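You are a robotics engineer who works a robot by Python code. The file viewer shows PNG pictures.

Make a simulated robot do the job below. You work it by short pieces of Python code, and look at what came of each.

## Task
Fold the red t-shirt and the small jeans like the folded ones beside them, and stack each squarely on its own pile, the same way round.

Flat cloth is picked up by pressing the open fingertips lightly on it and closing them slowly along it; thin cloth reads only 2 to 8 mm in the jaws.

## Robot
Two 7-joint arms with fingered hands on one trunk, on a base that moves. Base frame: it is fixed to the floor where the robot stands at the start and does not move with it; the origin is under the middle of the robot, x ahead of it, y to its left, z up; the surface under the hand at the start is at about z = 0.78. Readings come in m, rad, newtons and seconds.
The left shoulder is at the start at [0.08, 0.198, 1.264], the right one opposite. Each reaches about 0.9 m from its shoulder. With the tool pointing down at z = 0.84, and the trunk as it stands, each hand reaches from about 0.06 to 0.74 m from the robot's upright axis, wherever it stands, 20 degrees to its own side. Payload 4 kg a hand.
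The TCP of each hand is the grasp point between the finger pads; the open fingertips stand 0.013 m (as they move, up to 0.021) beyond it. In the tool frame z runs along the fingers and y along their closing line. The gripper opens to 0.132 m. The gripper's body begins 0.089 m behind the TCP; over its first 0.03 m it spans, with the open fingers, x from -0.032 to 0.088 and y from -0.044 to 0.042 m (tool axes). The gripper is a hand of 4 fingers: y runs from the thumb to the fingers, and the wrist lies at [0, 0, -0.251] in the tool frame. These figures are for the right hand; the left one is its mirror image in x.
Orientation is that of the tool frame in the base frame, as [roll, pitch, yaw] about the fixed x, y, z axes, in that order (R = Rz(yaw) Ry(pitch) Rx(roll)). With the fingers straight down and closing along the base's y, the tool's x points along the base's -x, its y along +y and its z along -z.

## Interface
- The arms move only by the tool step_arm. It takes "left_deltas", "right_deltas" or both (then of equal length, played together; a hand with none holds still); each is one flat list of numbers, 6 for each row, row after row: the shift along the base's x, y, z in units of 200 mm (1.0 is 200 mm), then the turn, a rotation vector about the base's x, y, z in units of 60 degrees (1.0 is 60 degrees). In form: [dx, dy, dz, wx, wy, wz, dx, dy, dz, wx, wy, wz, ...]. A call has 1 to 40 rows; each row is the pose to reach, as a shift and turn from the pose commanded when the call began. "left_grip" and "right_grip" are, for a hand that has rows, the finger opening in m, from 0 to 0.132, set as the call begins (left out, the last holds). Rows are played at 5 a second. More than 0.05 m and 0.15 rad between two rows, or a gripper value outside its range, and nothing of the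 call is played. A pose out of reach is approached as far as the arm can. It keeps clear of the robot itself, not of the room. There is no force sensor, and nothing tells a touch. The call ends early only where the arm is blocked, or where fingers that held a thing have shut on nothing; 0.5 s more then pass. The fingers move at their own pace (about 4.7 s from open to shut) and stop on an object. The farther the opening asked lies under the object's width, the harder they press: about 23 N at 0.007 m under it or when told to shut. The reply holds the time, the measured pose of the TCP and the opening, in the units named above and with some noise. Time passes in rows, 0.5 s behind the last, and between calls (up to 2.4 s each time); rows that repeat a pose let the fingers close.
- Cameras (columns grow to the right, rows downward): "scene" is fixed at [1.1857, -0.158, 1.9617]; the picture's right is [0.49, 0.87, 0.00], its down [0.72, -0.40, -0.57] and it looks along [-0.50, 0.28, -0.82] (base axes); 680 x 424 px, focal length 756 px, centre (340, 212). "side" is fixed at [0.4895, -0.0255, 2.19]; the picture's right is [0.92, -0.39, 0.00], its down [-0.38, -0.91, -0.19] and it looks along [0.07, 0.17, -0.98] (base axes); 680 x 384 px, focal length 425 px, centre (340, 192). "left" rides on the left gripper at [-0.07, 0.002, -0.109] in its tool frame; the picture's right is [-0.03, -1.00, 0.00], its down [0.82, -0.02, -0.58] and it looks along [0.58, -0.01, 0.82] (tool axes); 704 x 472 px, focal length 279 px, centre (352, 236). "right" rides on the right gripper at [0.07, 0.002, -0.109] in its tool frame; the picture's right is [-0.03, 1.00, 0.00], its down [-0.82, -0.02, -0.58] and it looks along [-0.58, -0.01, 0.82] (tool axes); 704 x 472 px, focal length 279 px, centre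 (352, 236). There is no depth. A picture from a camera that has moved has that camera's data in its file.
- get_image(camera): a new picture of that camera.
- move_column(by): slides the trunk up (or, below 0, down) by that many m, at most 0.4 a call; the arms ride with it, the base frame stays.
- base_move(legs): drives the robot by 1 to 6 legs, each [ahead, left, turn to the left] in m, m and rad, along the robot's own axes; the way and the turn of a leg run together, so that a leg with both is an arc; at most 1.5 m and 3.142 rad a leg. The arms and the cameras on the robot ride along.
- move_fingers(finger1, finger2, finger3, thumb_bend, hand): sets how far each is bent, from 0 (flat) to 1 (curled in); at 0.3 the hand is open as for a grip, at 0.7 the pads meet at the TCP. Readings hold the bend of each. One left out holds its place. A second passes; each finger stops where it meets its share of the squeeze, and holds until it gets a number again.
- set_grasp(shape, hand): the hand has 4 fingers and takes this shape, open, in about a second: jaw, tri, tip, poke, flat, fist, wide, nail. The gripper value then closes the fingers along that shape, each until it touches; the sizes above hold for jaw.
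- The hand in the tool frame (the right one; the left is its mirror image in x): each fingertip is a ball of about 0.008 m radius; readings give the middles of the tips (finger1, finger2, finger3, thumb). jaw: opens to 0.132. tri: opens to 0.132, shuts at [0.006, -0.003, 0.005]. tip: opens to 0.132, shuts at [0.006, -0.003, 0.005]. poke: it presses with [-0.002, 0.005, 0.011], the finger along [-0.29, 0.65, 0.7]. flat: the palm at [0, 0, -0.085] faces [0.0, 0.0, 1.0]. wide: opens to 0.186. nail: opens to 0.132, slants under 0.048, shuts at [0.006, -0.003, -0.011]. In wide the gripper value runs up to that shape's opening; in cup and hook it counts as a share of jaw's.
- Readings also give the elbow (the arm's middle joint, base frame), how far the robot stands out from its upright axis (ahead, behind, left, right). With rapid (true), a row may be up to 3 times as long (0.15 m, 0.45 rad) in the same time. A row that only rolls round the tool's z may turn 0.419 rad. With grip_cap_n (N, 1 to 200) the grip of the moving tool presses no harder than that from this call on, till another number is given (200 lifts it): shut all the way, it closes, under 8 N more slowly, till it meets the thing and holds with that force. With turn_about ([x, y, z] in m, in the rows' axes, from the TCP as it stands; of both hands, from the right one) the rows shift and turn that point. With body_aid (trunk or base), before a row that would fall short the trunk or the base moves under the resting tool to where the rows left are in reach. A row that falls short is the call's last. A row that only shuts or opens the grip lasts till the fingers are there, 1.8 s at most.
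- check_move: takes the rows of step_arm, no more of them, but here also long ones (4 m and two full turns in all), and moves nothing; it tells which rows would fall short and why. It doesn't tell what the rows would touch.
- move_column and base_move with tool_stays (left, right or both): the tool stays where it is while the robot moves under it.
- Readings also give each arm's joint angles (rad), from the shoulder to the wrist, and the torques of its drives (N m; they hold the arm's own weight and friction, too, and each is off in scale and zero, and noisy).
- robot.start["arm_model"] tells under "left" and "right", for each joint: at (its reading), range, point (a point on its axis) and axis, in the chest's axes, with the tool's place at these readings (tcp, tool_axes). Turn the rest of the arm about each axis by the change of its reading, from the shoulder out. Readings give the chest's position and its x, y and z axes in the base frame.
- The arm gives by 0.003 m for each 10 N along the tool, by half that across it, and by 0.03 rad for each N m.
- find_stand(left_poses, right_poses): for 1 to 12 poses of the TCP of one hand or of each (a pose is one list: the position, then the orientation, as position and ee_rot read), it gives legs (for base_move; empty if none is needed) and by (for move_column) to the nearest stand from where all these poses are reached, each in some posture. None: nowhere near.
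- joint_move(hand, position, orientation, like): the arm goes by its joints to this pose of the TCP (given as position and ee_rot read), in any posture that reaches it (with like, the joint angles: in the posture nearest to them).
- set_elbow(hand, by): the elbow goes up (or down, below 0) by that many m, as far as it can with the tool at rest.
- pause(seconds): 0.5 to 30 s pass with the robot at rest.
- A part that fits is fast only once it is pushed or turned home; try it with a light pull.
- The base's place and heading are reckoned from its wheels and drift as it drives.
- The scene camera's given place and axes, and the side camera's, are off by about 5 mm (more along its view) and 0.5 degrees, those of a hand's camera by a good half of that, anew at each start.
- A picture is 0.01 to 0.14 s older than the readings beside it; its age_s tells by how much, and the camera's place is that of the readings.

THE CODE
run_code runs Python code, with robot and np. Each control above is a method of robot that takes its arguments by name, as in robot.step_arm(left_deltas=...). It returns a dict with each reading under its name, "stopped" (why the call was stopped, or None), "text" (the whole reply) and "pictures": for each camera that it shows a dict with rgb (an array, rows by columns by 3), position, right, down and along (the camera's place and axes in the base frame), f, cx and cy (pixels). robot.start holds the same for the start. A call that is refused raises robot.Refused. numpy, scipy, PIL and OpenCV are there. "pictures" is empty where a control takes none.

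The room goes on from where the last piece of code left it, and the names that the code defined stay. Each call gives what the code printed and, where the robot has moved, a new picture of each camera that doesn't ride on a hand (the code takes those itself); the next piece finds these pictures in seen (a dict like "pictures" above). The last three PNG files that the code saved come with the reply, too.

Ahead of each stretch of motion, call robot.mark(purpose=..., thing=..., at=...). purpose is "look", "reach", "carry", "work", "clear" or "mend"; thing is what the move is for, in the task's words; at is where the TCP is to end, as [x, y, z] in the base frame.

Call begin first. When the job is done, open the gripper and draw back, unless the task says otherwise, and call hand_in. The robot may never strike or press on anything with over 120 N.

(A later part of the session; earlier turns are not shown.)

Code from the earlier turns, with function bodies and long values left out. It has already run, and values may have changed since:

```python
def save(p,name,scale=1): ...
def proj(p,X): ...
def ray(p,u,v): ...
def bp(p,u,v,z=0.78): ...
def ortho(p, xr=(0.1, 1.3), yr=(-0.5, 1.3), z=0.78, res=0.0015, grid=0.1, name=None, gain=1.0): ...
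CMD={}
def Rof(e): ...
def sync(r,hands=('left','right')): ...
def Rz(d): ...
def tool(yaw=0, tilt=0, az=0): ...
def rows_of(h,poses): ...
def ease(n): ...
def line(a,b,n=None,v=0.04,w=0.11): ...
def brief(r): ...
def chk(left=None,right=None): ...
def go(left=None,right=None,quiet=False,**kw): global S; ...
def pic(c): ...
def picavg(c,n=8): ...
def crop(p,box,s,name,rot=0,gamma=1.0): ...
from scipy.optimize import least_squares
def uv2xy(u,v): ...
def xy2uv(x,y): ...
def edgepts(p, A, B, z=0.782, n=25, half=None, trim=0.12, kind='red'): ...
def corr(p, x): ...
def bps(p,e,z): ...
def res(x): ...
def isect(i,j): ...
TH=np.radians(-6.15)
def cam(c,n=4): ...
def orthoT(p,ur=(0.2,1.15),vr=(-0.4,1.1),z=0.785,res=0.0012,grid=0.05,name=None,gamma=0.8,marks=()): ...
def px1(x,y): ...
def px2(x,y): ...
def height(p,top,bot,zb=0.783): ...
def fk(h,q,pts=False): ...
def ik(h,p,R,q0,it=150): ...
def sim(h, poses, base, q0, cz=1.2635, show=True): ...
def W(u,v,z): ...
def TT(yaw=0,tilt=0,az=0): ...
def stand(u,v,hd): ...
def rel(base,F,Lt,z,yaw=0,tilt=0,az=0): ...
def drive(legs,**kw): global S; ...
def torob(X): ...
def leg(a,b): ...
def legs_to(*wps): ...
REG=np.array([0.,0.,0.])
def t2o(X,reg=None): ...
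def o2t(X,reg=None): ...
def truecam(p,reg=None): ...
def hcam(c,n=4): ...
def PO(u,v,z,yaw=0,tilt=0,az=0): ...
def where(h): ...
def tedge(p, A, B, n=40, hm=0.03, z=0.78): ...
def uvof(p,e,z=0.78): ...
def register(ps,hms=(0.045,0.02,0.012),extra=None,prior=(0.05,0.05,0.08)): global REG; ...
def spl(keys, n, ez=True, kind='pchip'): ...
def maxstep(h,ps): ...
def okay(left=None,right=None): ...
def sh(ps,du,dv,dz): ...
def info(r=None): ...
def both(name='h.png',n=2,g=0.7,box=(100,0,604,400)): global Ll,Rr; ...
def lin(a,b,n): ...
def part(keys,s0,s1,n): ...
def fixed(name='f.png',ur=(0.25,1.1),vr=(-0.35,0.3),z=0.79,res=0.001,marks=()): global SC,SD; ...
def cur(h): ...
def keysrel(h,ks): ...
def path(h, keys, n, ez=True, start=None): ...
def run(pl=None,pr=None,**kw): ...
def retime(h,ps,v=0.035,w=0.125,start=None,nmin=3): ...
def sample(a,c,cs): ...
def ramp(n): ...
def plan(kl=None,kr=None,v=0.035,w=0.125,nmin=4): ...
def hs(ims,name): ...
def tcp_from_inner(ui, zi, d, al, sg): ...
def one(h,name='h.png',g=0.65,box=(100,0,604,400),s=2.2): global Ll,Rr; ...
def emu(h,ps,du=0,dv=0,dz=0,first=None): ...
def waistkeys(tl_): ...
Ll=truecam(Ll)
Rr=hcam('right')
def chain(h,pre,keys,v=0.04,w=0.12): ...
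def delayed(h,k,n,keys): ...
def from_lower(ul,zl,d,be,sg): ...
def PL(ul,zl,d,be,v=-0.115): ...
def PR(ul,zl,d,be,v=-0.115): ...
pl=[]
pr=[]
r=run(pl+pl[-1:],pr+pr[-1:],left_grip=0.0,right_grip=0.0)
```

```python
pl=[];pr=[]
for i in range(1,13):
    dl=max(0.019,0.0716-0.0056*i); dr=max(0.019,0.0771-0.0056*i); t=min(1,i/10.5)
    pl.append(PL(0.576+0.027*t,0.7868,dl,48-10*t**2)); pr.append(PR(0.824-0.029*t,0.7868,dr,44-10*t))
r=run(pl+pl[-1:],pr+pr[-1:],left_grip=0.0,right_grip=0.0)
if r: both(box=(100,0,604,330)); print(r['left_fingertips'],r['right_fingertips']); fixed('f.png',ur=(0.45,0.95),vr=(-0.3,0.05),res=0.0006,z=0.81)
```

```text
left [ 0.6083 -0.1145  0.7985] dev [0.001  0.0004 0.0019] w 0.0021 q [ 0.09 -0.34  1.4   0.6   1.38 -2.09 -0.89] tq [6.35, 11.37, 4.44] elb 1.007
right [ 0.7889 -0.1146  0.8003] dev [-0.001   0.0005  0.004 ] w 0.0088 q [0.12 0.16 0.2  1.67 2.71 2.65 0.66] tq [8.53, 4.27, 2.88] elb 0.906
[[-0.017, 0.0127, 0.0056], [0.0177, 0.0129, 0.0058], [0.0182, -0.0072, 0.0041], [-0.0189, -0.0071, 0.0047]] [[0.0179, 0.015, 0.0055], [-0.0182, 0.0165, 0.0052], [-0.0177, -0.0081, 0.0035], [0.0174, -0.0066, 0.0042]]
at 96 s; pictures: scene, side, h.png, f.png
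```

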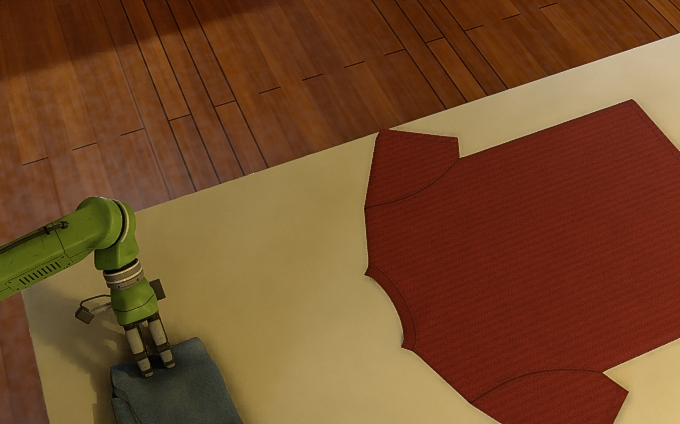

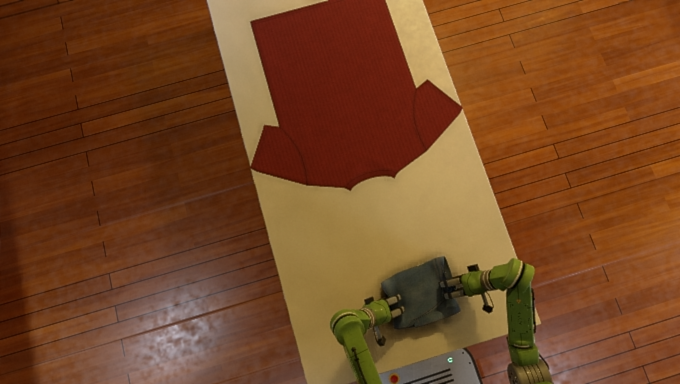

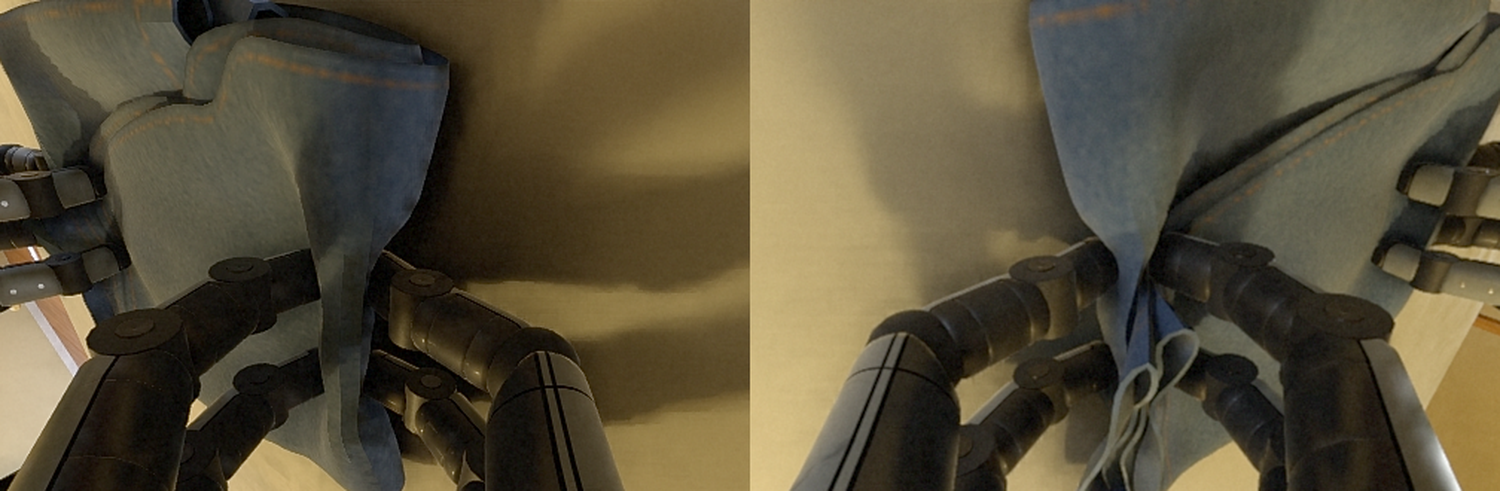

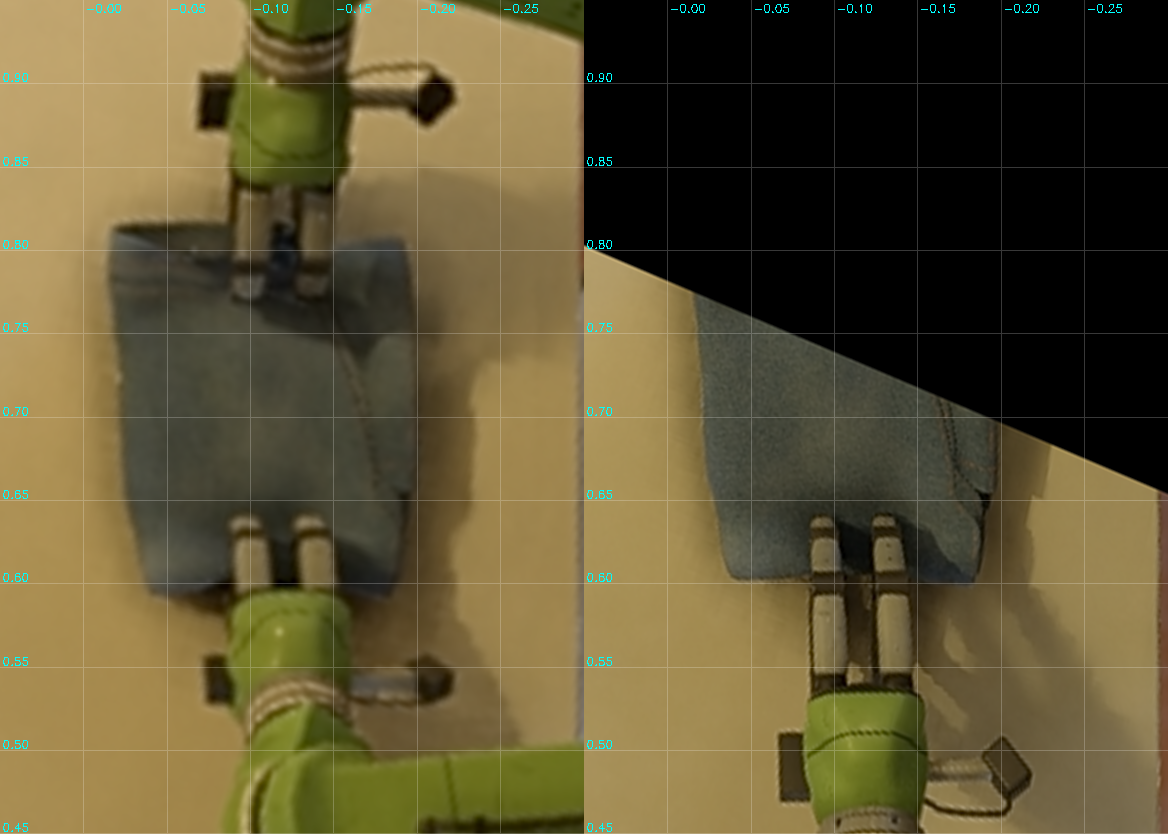

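```python
robot.mark(purpose='carry',thing='small jeans',at=list(PO(0.79,-0.115,0.93)[0]))
r=robot.move_column(by=0.13); S=r; sync(r); print(r['stopped'],where('left'),where('right'),r['left_grip_width'],r['right_grip_width'],r['chest position'])
both(box=(0,0,704,400)); SC=cam('scene'); SD=cam('side'); crop(SC,(20,224,280,424),4,'scene.png',0,0.7); crop(SD,(340,230,520,384),5,'side.png',0,0.7)
```

```text
None [ 0.6094 -0.1142  0.9253] [ 0.7897 -0.1147  0.9245] 0.0021 0.0086 [0.6291, -0.6875, 1.3456]
at 98 s; pictures: scene, side, h.png, scene.png, side.png
```

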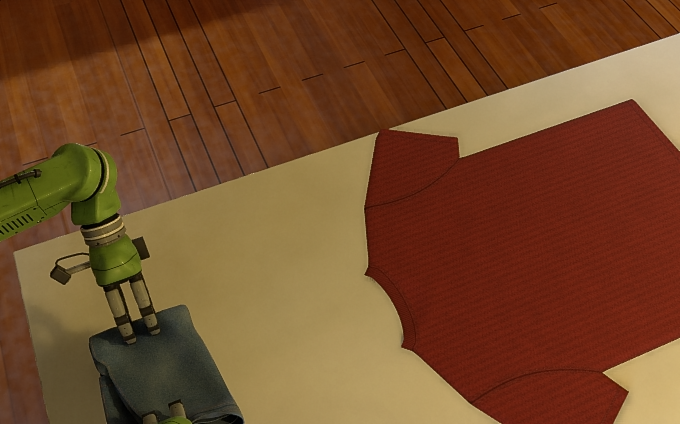

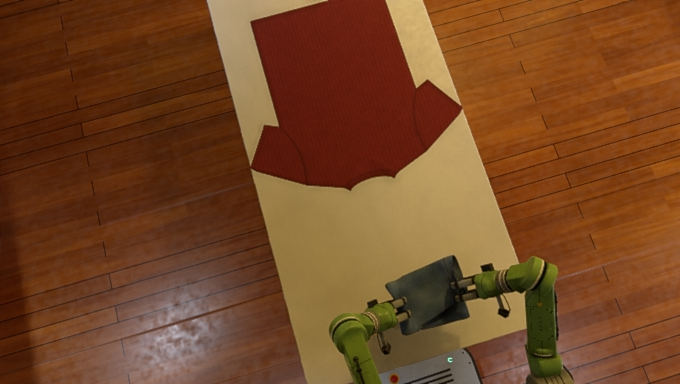

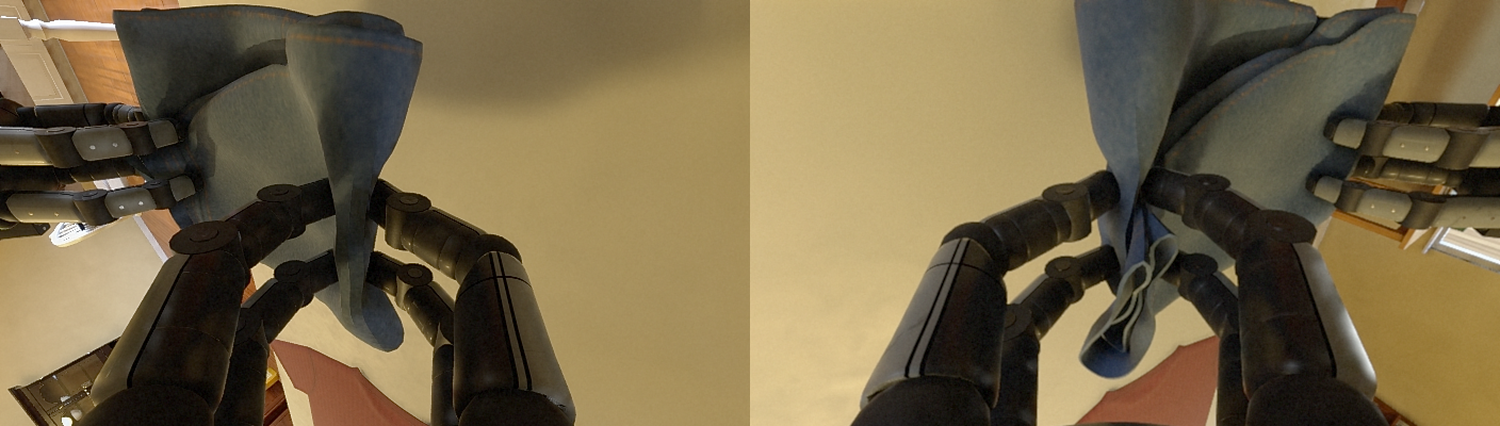

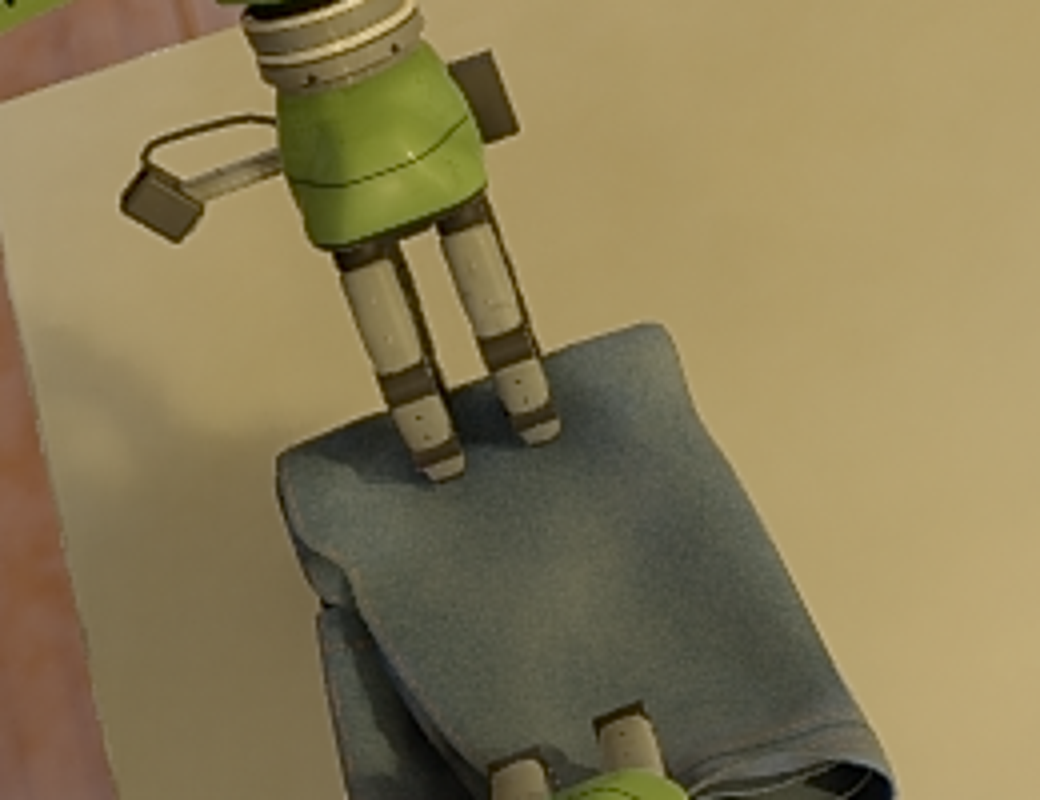

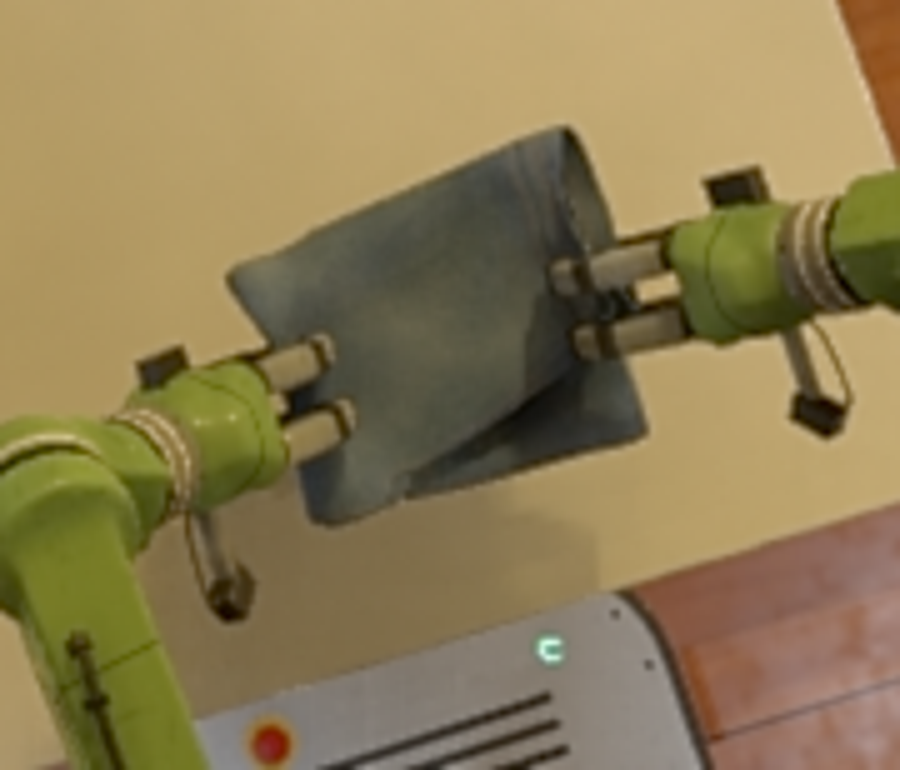

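```python
def standO(u,v,hd):
    X=t2o(W(u,v,0)); return np.array([X[0],X[1],np.radians(hd)+TH+REG[2]])
lg=legs_to(standO(0.30,-0.72,90),standO(-0.13,-0.29,0),standO(-0.13,0.72,0)); print(np.round(lg,3))
robot.mark(purpose='carry',thing='small jeans',at=list(PO(0.43,1.22,0.925)[0]))
r=drive(lg); both(box=(0,0,704,472)); print(where('left'),where('right'))
```

```text
[[-0.114  0.398 -0.017]
 [ 0.     0.675 -1.571]
 [-0.     1.01   0.   ]]
time 110.2 | stopped None
left_position [0.4877, 0.7497, 0.9256] | left_ee_rot [2.478, -0.002, -0.143] | left_grip_width 0.0021
left_joint angles [0.086, -0.353, 1.403, 0.6, 1.375, -2.086, -0.89]
right_position [0.4599, 0.5714, 0.9249] | right_ee_rot [2.543, 0.0, 2.992] | right_grip_width 0.0078
right_joint angles [0.115, 0.147, 0.201, 1.672, 2.707, 2.637, 0.663]
robot x, y, heading [-0.0142, 0.7332, -0.136] | chest position [-0.0079, 0.7372, 1.3456]
[0.3428 0.7979 0.9256] [0.3418 0.6174 0.9249]
at 110 s; pictures: scene, side, h.png
```

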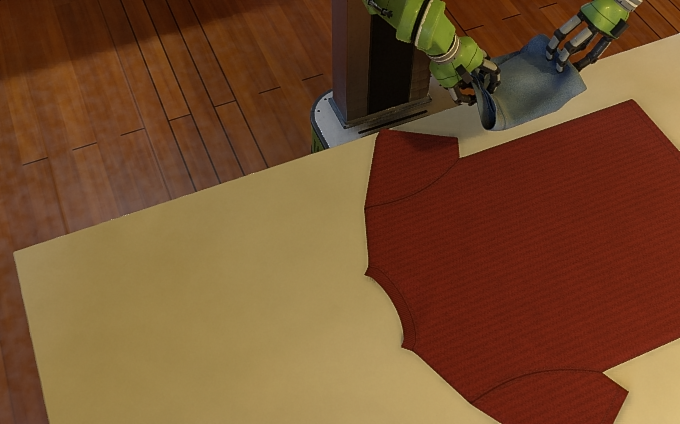

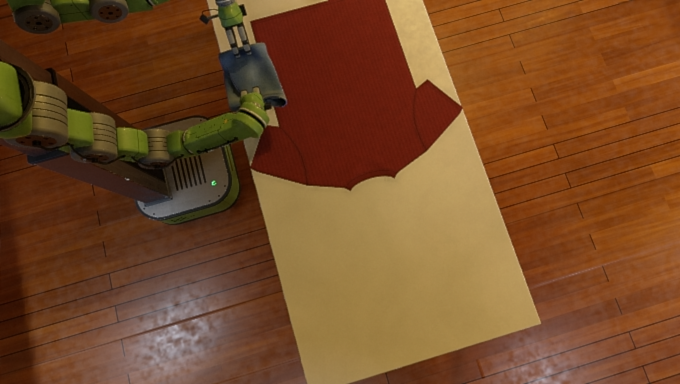

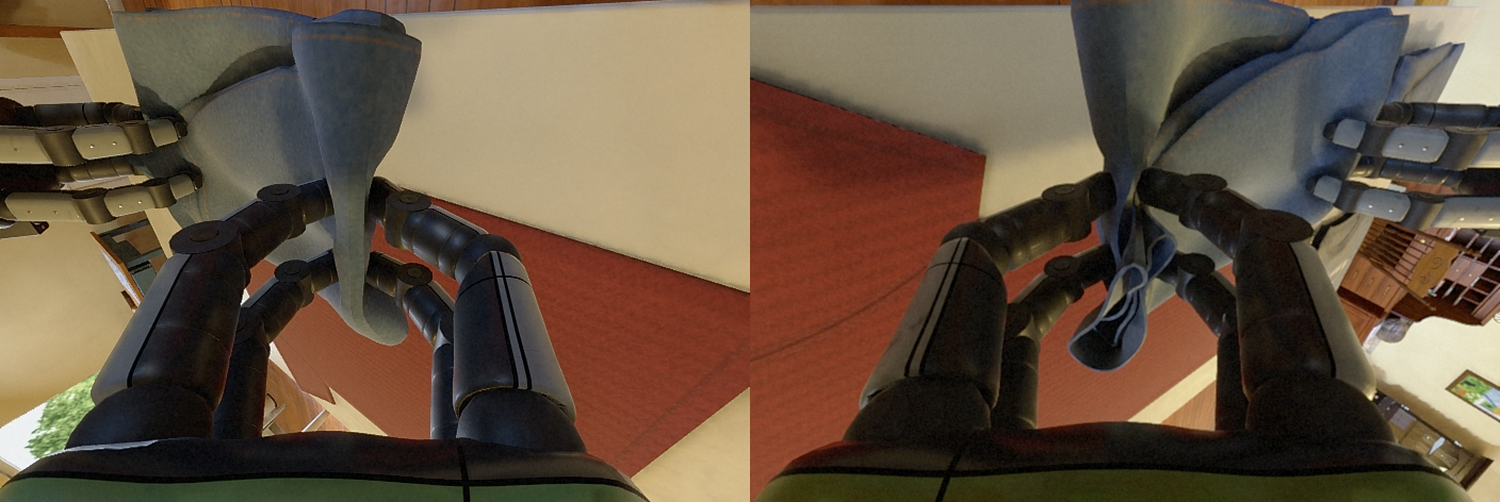

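```python
r=robot.get_image(camera='left'); print({k:r[k] for k in r if k in('time','left_position','right_position','left_grip_width','right_grip_width','robot x, y, heading')}); print(S['time'],REG)
Lo=cam('left',4); Ro=cam('right',4)
a=orthoT(truecam(Lo),ur=(0.2,0.7),vr=(0.35,1.05),z=0.782,res=0.001); b_=orthoT(truecam(Ro),ur=(0.2,0.7),vr=(0.35,1.05),z=0.782,res=0.001)
hs([a,b_],'o1.png')
```

```text
{}
110.2 [ 0.03006556  0.01168429 -0.04197241]
at 110 s; pictures: o1.png
```

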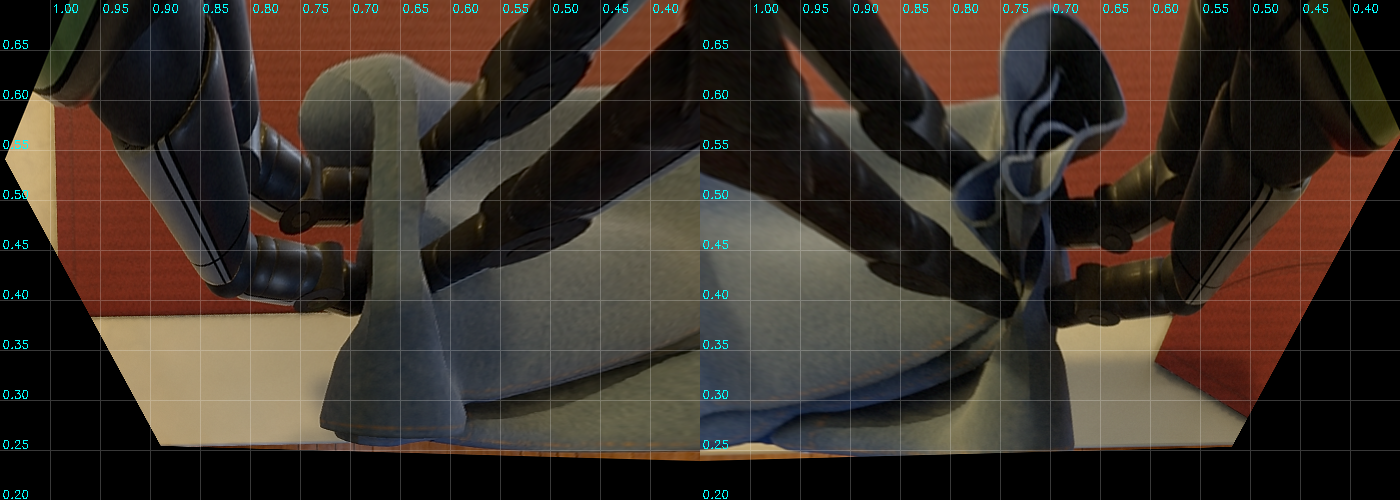

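```python
def refit(obs):
    # obs: ((u,v) as seen with the present REG,(u,v) true or None)
    global REG
    X=[t2o(W(*o[0],0.78)) for o in obs]
    def f(g):
        r=[]
        for x,o in zip(X,obs):
            T=o2t(x,g); q=xy2uv(T[0],T[1]); r+=[q[k]-o[1][k] for k in(0,1) if o[1][k] is not None]
        return np.array(r)
    s=least_squares(f,REG); REG=s.x; b=S['robot x, y, heading']; T=o2t([b[0],b[1],0])
    print('res',s.fun.round(4),'REG',REG.round(4),'robot',xy2uv(T[0],T[1]).round(3),round(np.degrees(b[2]-REG[2]-TH),1))
refit([((0.338,0.595),(0.369,0.583)),((0.384,0.95),(0.419,None)),((0.388,0.70),(0.419,None)),((0.45,0.992),(None,0.980)),((0.59,0.997),(None,0.980)),((0.255,0.85),(0.2868,None)),((0.256,0.55),(0.2868,None))])
print(where('left'),where('right'))
lg=legs_to(standO(-0.085,1.305,0)); print(np.round(lg,3))
robot.mark(purpose='carry',thing='small jeans',at=list(PO(0.40,1.215,0.925)[0]))
r=drive(lg); both(box=(0,0,704,472)); print(where('left'),where('right'))
a=orthoT(Ll,ur=(0.22,0.62),vr=(1.05,1.65),z=0.83,res=0.0008); b_=orthoT(Rr,ur=(0.22,0.62),vr=(1.0,1.6),z=0.83,res=0.0008)
hs([a,b_],'o1.png')
```

```text
res [-0.0006 -0.0003 -0.0006  0.0006 -0.0016  0.0018  0.0015 -0.0009] REG [ 0.0078  0.0232 -0.0306] robot [-0.119  0.7  ] 0.1
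[0.3755 0.7855 0.9256] [0.3724 0.6051 0.9249]
[[ 0.035  0.605 -0.002]]
time 114.0 | stopped None
left_position [0.5997, 1.3289, 0.9255] | left_ee_rot [2.478, -0.002, -0.152] | left_grip_width 0.0021
left_joint angles [0.084, -0.351, 1.401, 0.6, 1.375, -2.084, -0.89]
right_position [0.5703, 1.1519, 0.9249] | right_ee_rot [2.543, 0.002, 2.983] | right_grip_width 0.0078
right_joint angles [0.113, 0.148, 0.199, 1.672, 2.709, 2.635, 0.665]
robot x, y, heading [0.1021, 1.3243, -0.146] | chest position [0.1038, 1.3216, 1.3456]
[0.4068 1.3746 0.9255] [0.402  1.1953 0.9249]
at 114 s; pictures: scene, side, h.png, o1.png
```

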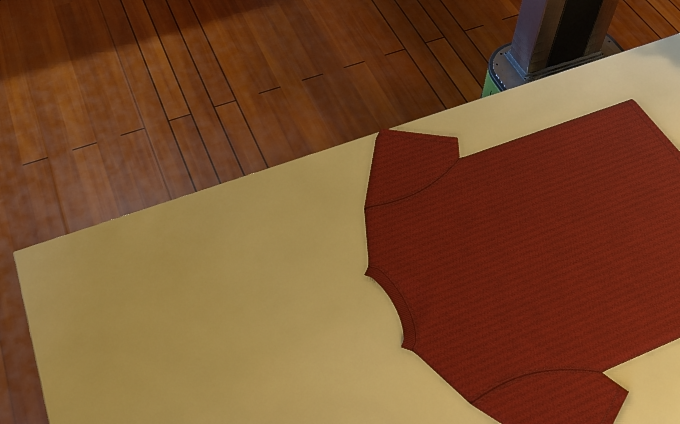

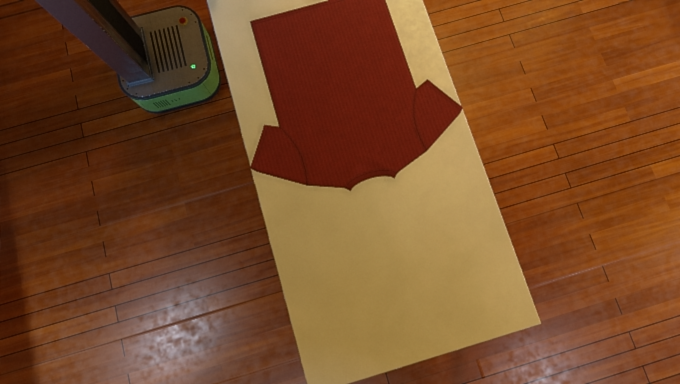

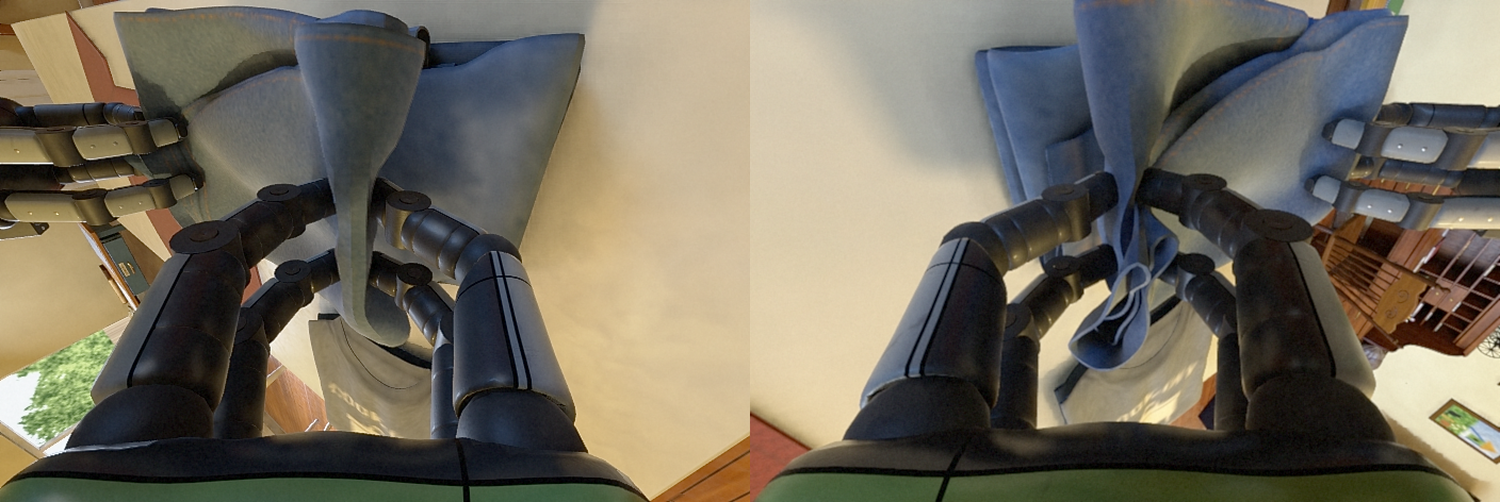

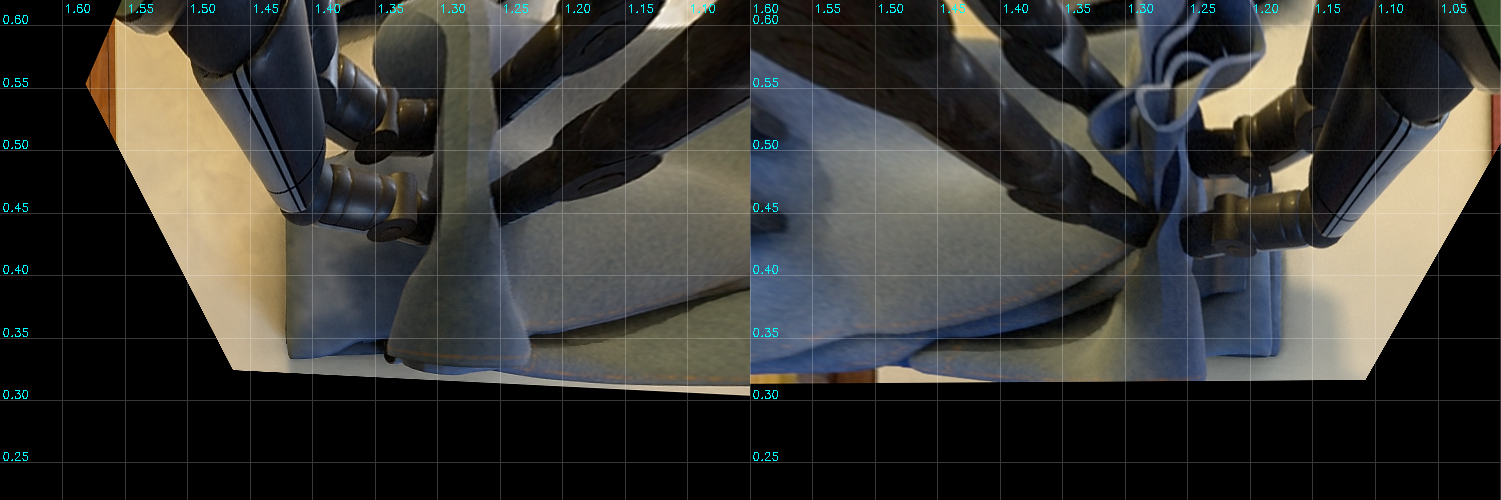

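```python
LA,RA=Ll,Rr
pl,pr=plan([(1,PO(0.416,1.394,0.915,-180,38,-90))],[(1,PO(0.420,1.213,0.915,0,34,90))],v=0.01)
print([np.degrees((a[-1][1]*CMD[h][1].inv()).as_rotvec()).round(1) for h,a in(('left',pl),('right',pr))])
robot.mark(purpose='carry',thing='small jeans',at=list(PO(0.42,1.213,0.852)[0]))
r=run(pl,pr)
if r:
    r=robot.move_column(by=-0.035); S=r; sync(r); print(where('left'),where('right'))
    both(box=(0,0,704,472))
    a=orthoT(Ll,ur=(0.28,0.56),vr=(1.25,1.53),z=0.83,res=0.0004,grid=0.02); b_=orthoT(Rr,ur=(0.28,0.56),vr=(1.09,1.37),z=0.83,res=0.0004,grid=0.02)
    hs([a,b_],'o1.png')
    a=orthoT(LA,ur=(0.28,0.56),vr=(1.25,1.53),z=0.83,res=0.0004,grid=0.02); b_=orthoT(RA,ur=(0.28,0.56),vr=(1.09,1.37),z=0.83,res=0.0004,grid=0.02)
    hs([a,b_],'o2.png')
    for p in (LA,Ll,RA,Rr): print(xy2uv(*p['position'][:2]).round(3),p['position'][2].round(3))
```

```text
[array([0. , 0.1, 0.8]), array([-0.3,  0.2,  1.2])]
left [0.4162 1.3953 0.9146] dev [ 0.0004  0.0013 -0.0004] w 0.0021 q [ 0.13 -0.29  1.35  0.57  1.37 -2.08 -0.93] tq [8.27, 14.27, 6.87] elb 1.134
right [0.4202 1.2148 0.9147] dev [ 0.0004  0.0017 -0.0003] w 0.0078 q [0.06 0.22 0.15 1.6  2.79 2.52 0.75] tq [14.6, 8.83, 7.07] elb 1.038
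[0.416  1.3954 0.8799] [0.4199 1.215  0.8802]
[0.338 1.445] 1.011
[0.347 1.464] 0.965
[0.332 1.14 ] 1.019
[0.351 1.156] 0.974
at 117 s; pictures: scene, side, h.png, o1.png, o2.png
```

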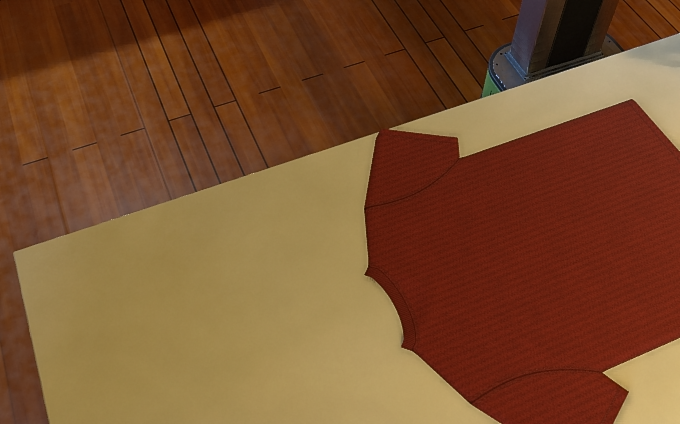

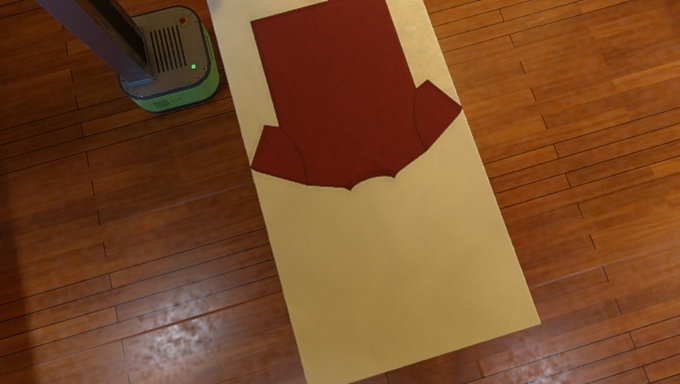

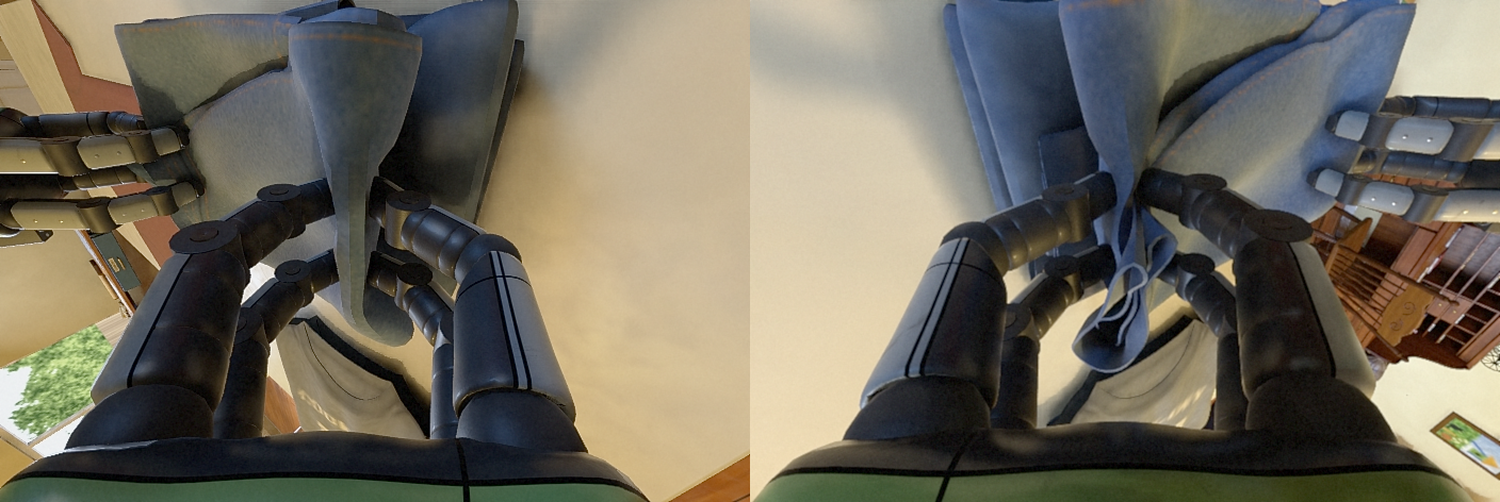

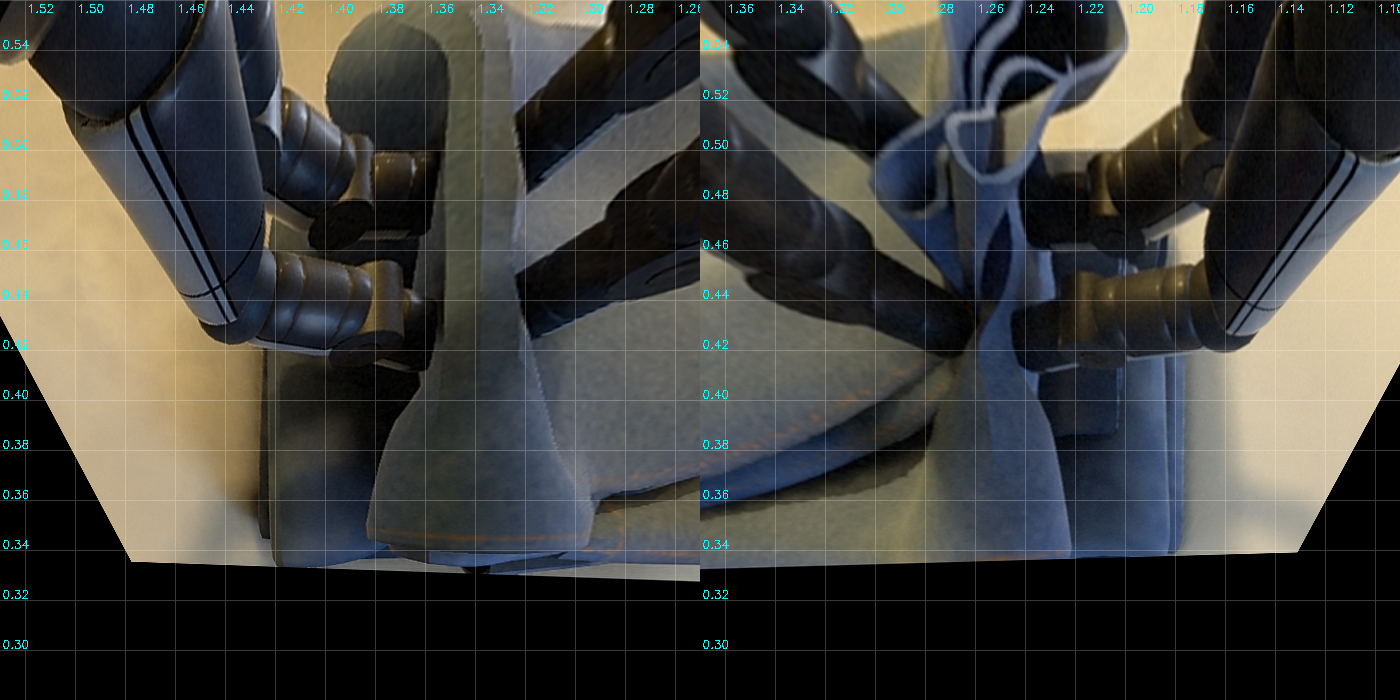

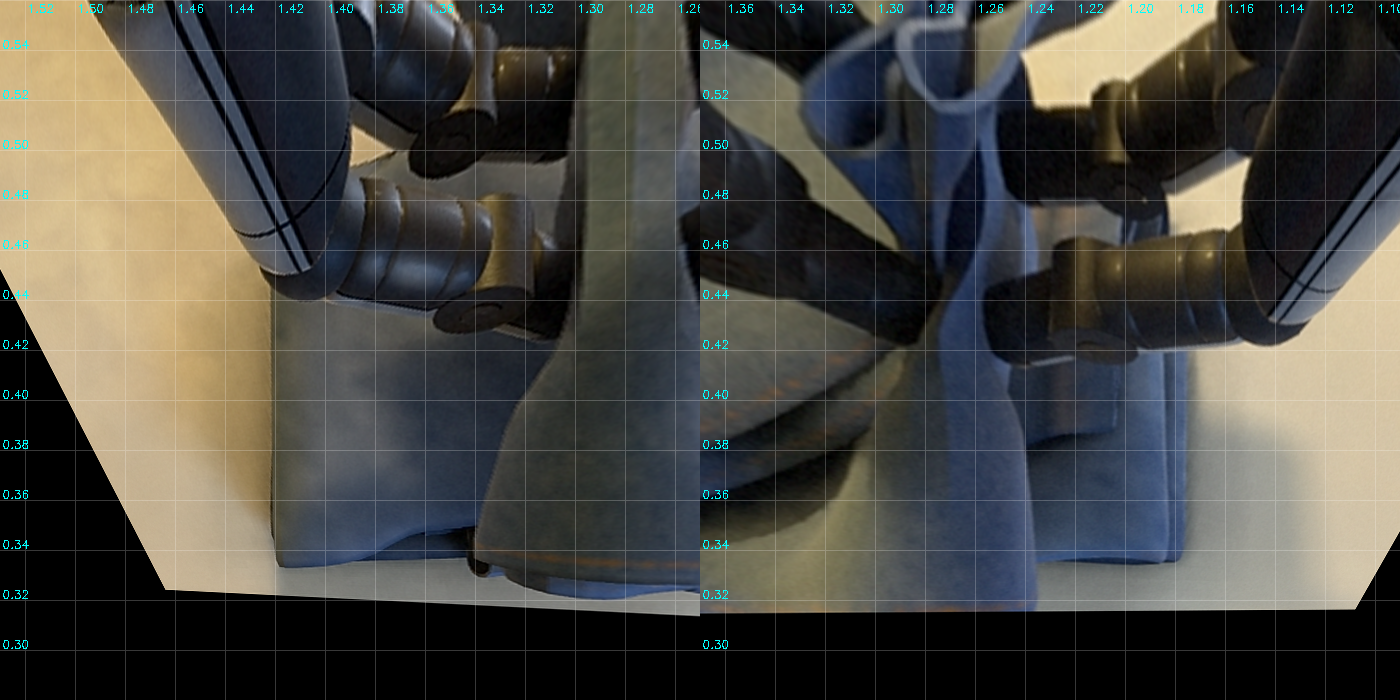

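```python
r=robot.move_column(by=-0.021); S=r; sync(r); print(where('left'),where('right'))
pl,pr=plan([(1,PO(0.413,1.394,0.851,-180,38,-90))],[(1,PO(0.417,1.213,0.852,0,34,90))],v=0.005,nmin=3)
r=run(pl,pr)
if r: both(box=(0,0,704,472)); print(r['left_fingertips'],r['right_fingertips'])
```

```text
[0.4161 1.3954 0.8596] [0.4204 1.2145 0.8609]
left [0.4135 1.3948 0.8537] dev [0.0006 0.0007 0.0027] w 0.0023 q [ 0.13 -0.3   1.33  0.57  1.37 -2.06 -0.95] tq [5.12, 9.57, 3.9] elb 1.075
right [0.4177 1.2127 0.8562] dev [ 0.0007 -0.0004  0.0042] w 0.0081 q [0.07 0.21 0.14 1.61 2.8  2.5  0.75] tq [7.35, 3.71, 1.79] elb 0.981
[[-0.017, 0.0127, 0.0056], [0.0181, 0.0115, 0.0059], [0.0182, -0.0072, 0.0041], [-0.0199, -0.0061, 0.0041]] [[0.0176, 0.0133, 0.0044], [-0.0186, 0.0138, 0.0047], [-0.0179, -0.0092, 0.0041], [0.0167, -0.0066, 0.004]]
at 119 s; pictures: scene, side, h.png
```

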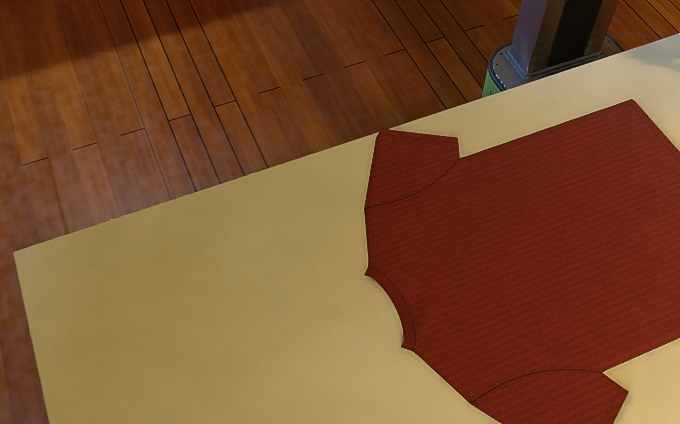

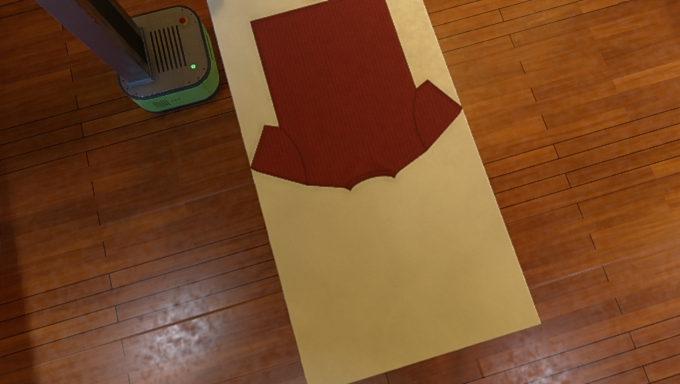

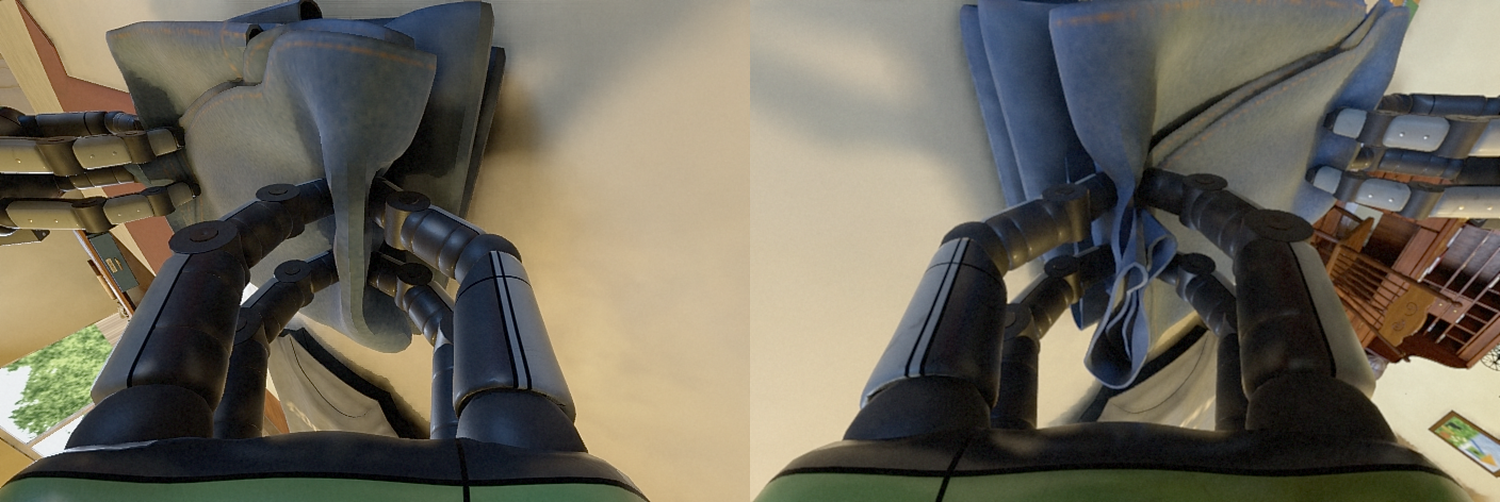

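```python
def PL2(vl,zl,d,be,u=0.413): v,z=from_lower(vl,zl,d,be,1); return PO(u,v,z,-180,be,-90)
def PR2(vl,zl,d,be,u=0.417): v,z=from_lower(vl,zl,d,be,-1); return PO(u,v,z,0,be,90)
pl=[];pr=[]
for i in range(1,11):
    t=i/10; dl=min(0.076,0.0185+0.0056*i); dr=min(0.078,0.024+0.0056*i)
    pl.append(PL2(1.3995+0.040*t,0.848+0.002*t,dl,38+6*t)); pr.append(PR2(1.2065-0.042*t,0.8495+0.002*t,dr,34+5*t))
pl=chain('left',pl,[(0.45,PL2(1.47,0.868,0.076,40)),(1,PO(0.41,1.47,0.95,-180,25,-90))],v=0.025)
pr=chain('right',pr,[(0.45,PR2(1.135,0.870,0.078,36)),(1,PO(0.41,1.135,0.95,0,22,90))],v=0.025)
print(len(pl),len(pr),maxstep('left',pl),maxstep('right',pr))
robot.mark(purpose='clear',thing='small jeans',at=list(pr[-1][0]))
r=run(pl,pr,left_grip=0.06,right_grip=0.062)
if r:
    both(box=(0,0,704,472))
    a=orthoT(Ll,ur=(0.28,0.58),vr=(1.13,1.48),z=0.86,res=0.0005,grid=0.02); b_=orthoT(Rr,ur=(0.28,0.58),vr=(1.13,1.48),z=0.86,res=0.0005,grid=0.02)
    hs([a,b_],'o1.png')
```

```text
17 17 (np.float64(0.01858958366519844), 0.07520328080733882) (np.float64(0.019197340065210917), 0.07107033695989644)
left [0.4101 1.4704 0.9494] dev [ 0.0001  0.0004 -0.0006] w 0.0611 q [ 0.19 -0.3   1.53  0.7   1.5  -2.57 -0.55] tq [8.69, 14.2, 5.98] elb 1.108
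right [0.4091 1.1347 0.9479] dev [-0.0009 -0.0002 -0.0021] w 0.0629 q [ 0.14 -0.2   1.25  0.99  2.26  2.88  0.31] tq [12.06, 10.91, 6.88] elb 1.075
at 124 s; pictures: scene, side, h.png, o1.png
```

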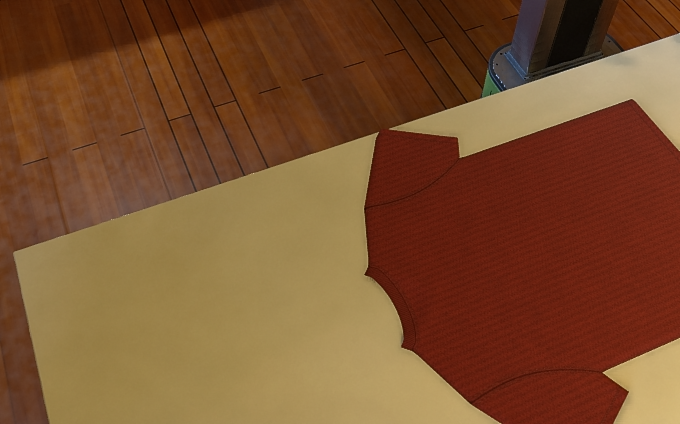

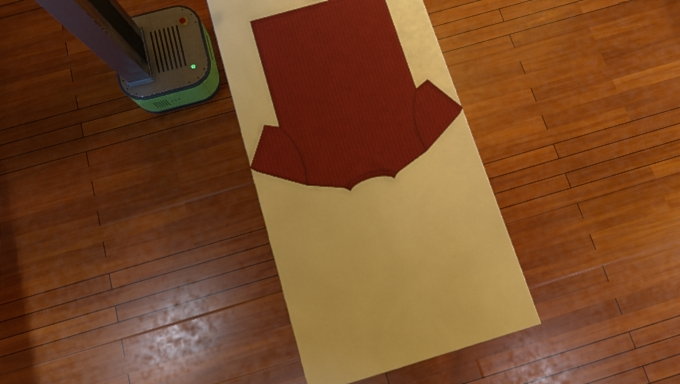

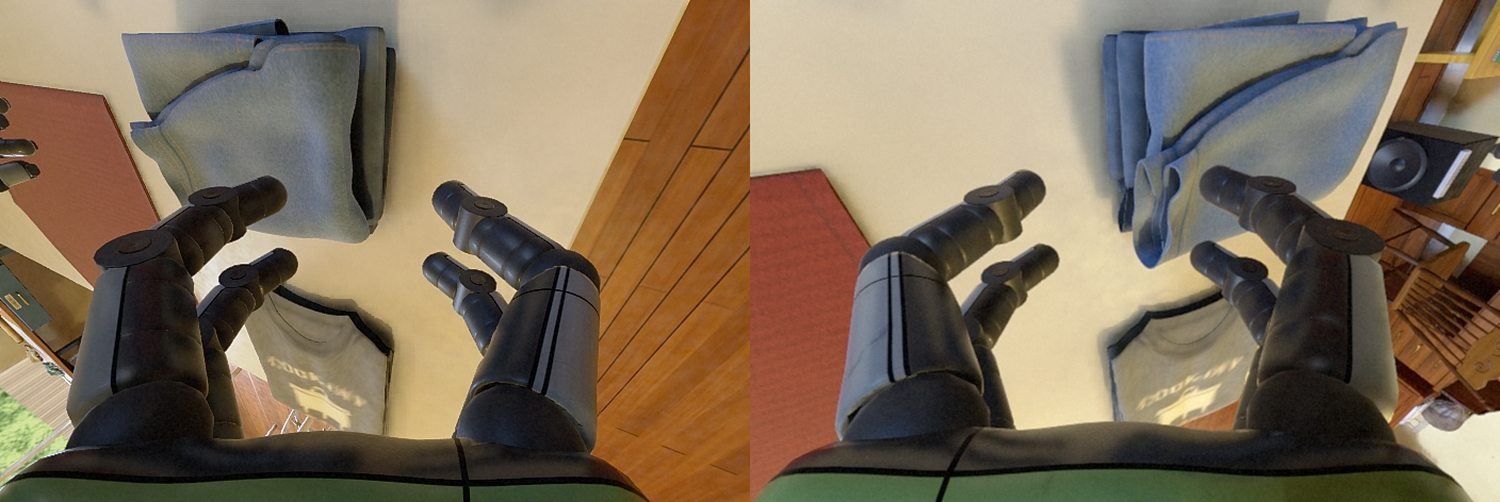

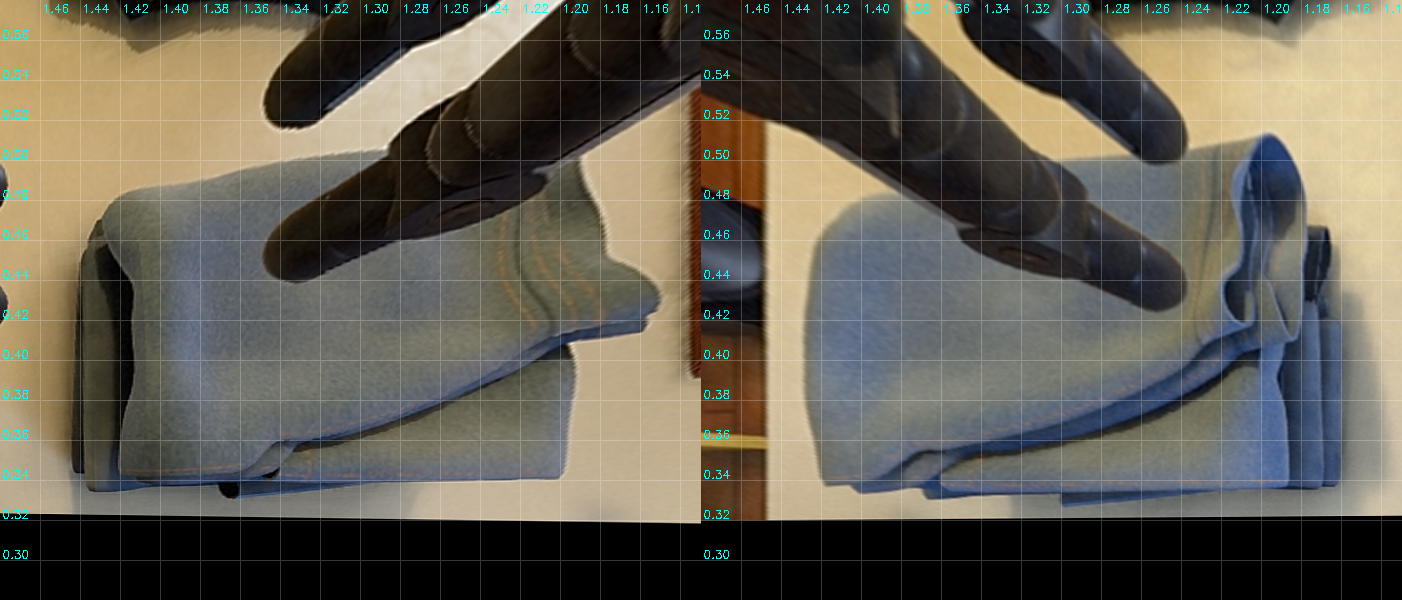

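```python
LJ=hcam('left',8); RJ=hcam('right',8)
a=orthoT(LJ,ur=(0.6,1.1),vr=(1.1,1.65),z=0.812,res=0.0008); b_=orthoT(RJ,ur=(0.6,1.1),vr=(1.1,1.65),z=0.812,res=0.0008); hs([a,b_],'o1.png')
crop(LJ,(210,250,400,420),6,'c1.png',180,0.8); crop(RJ,(320,250,500,410),6,'c2.png',180,0.8)
for p in (LJ,RJ): print(xy2uv(*p['position'][:2]).round(3),p['position'][2].round(3))
```

```text
[0.34  1.518] 1.048
[0.34  1.098] 1.053
at 124 s; pictures: o1.png, c1.png, c2.png
```

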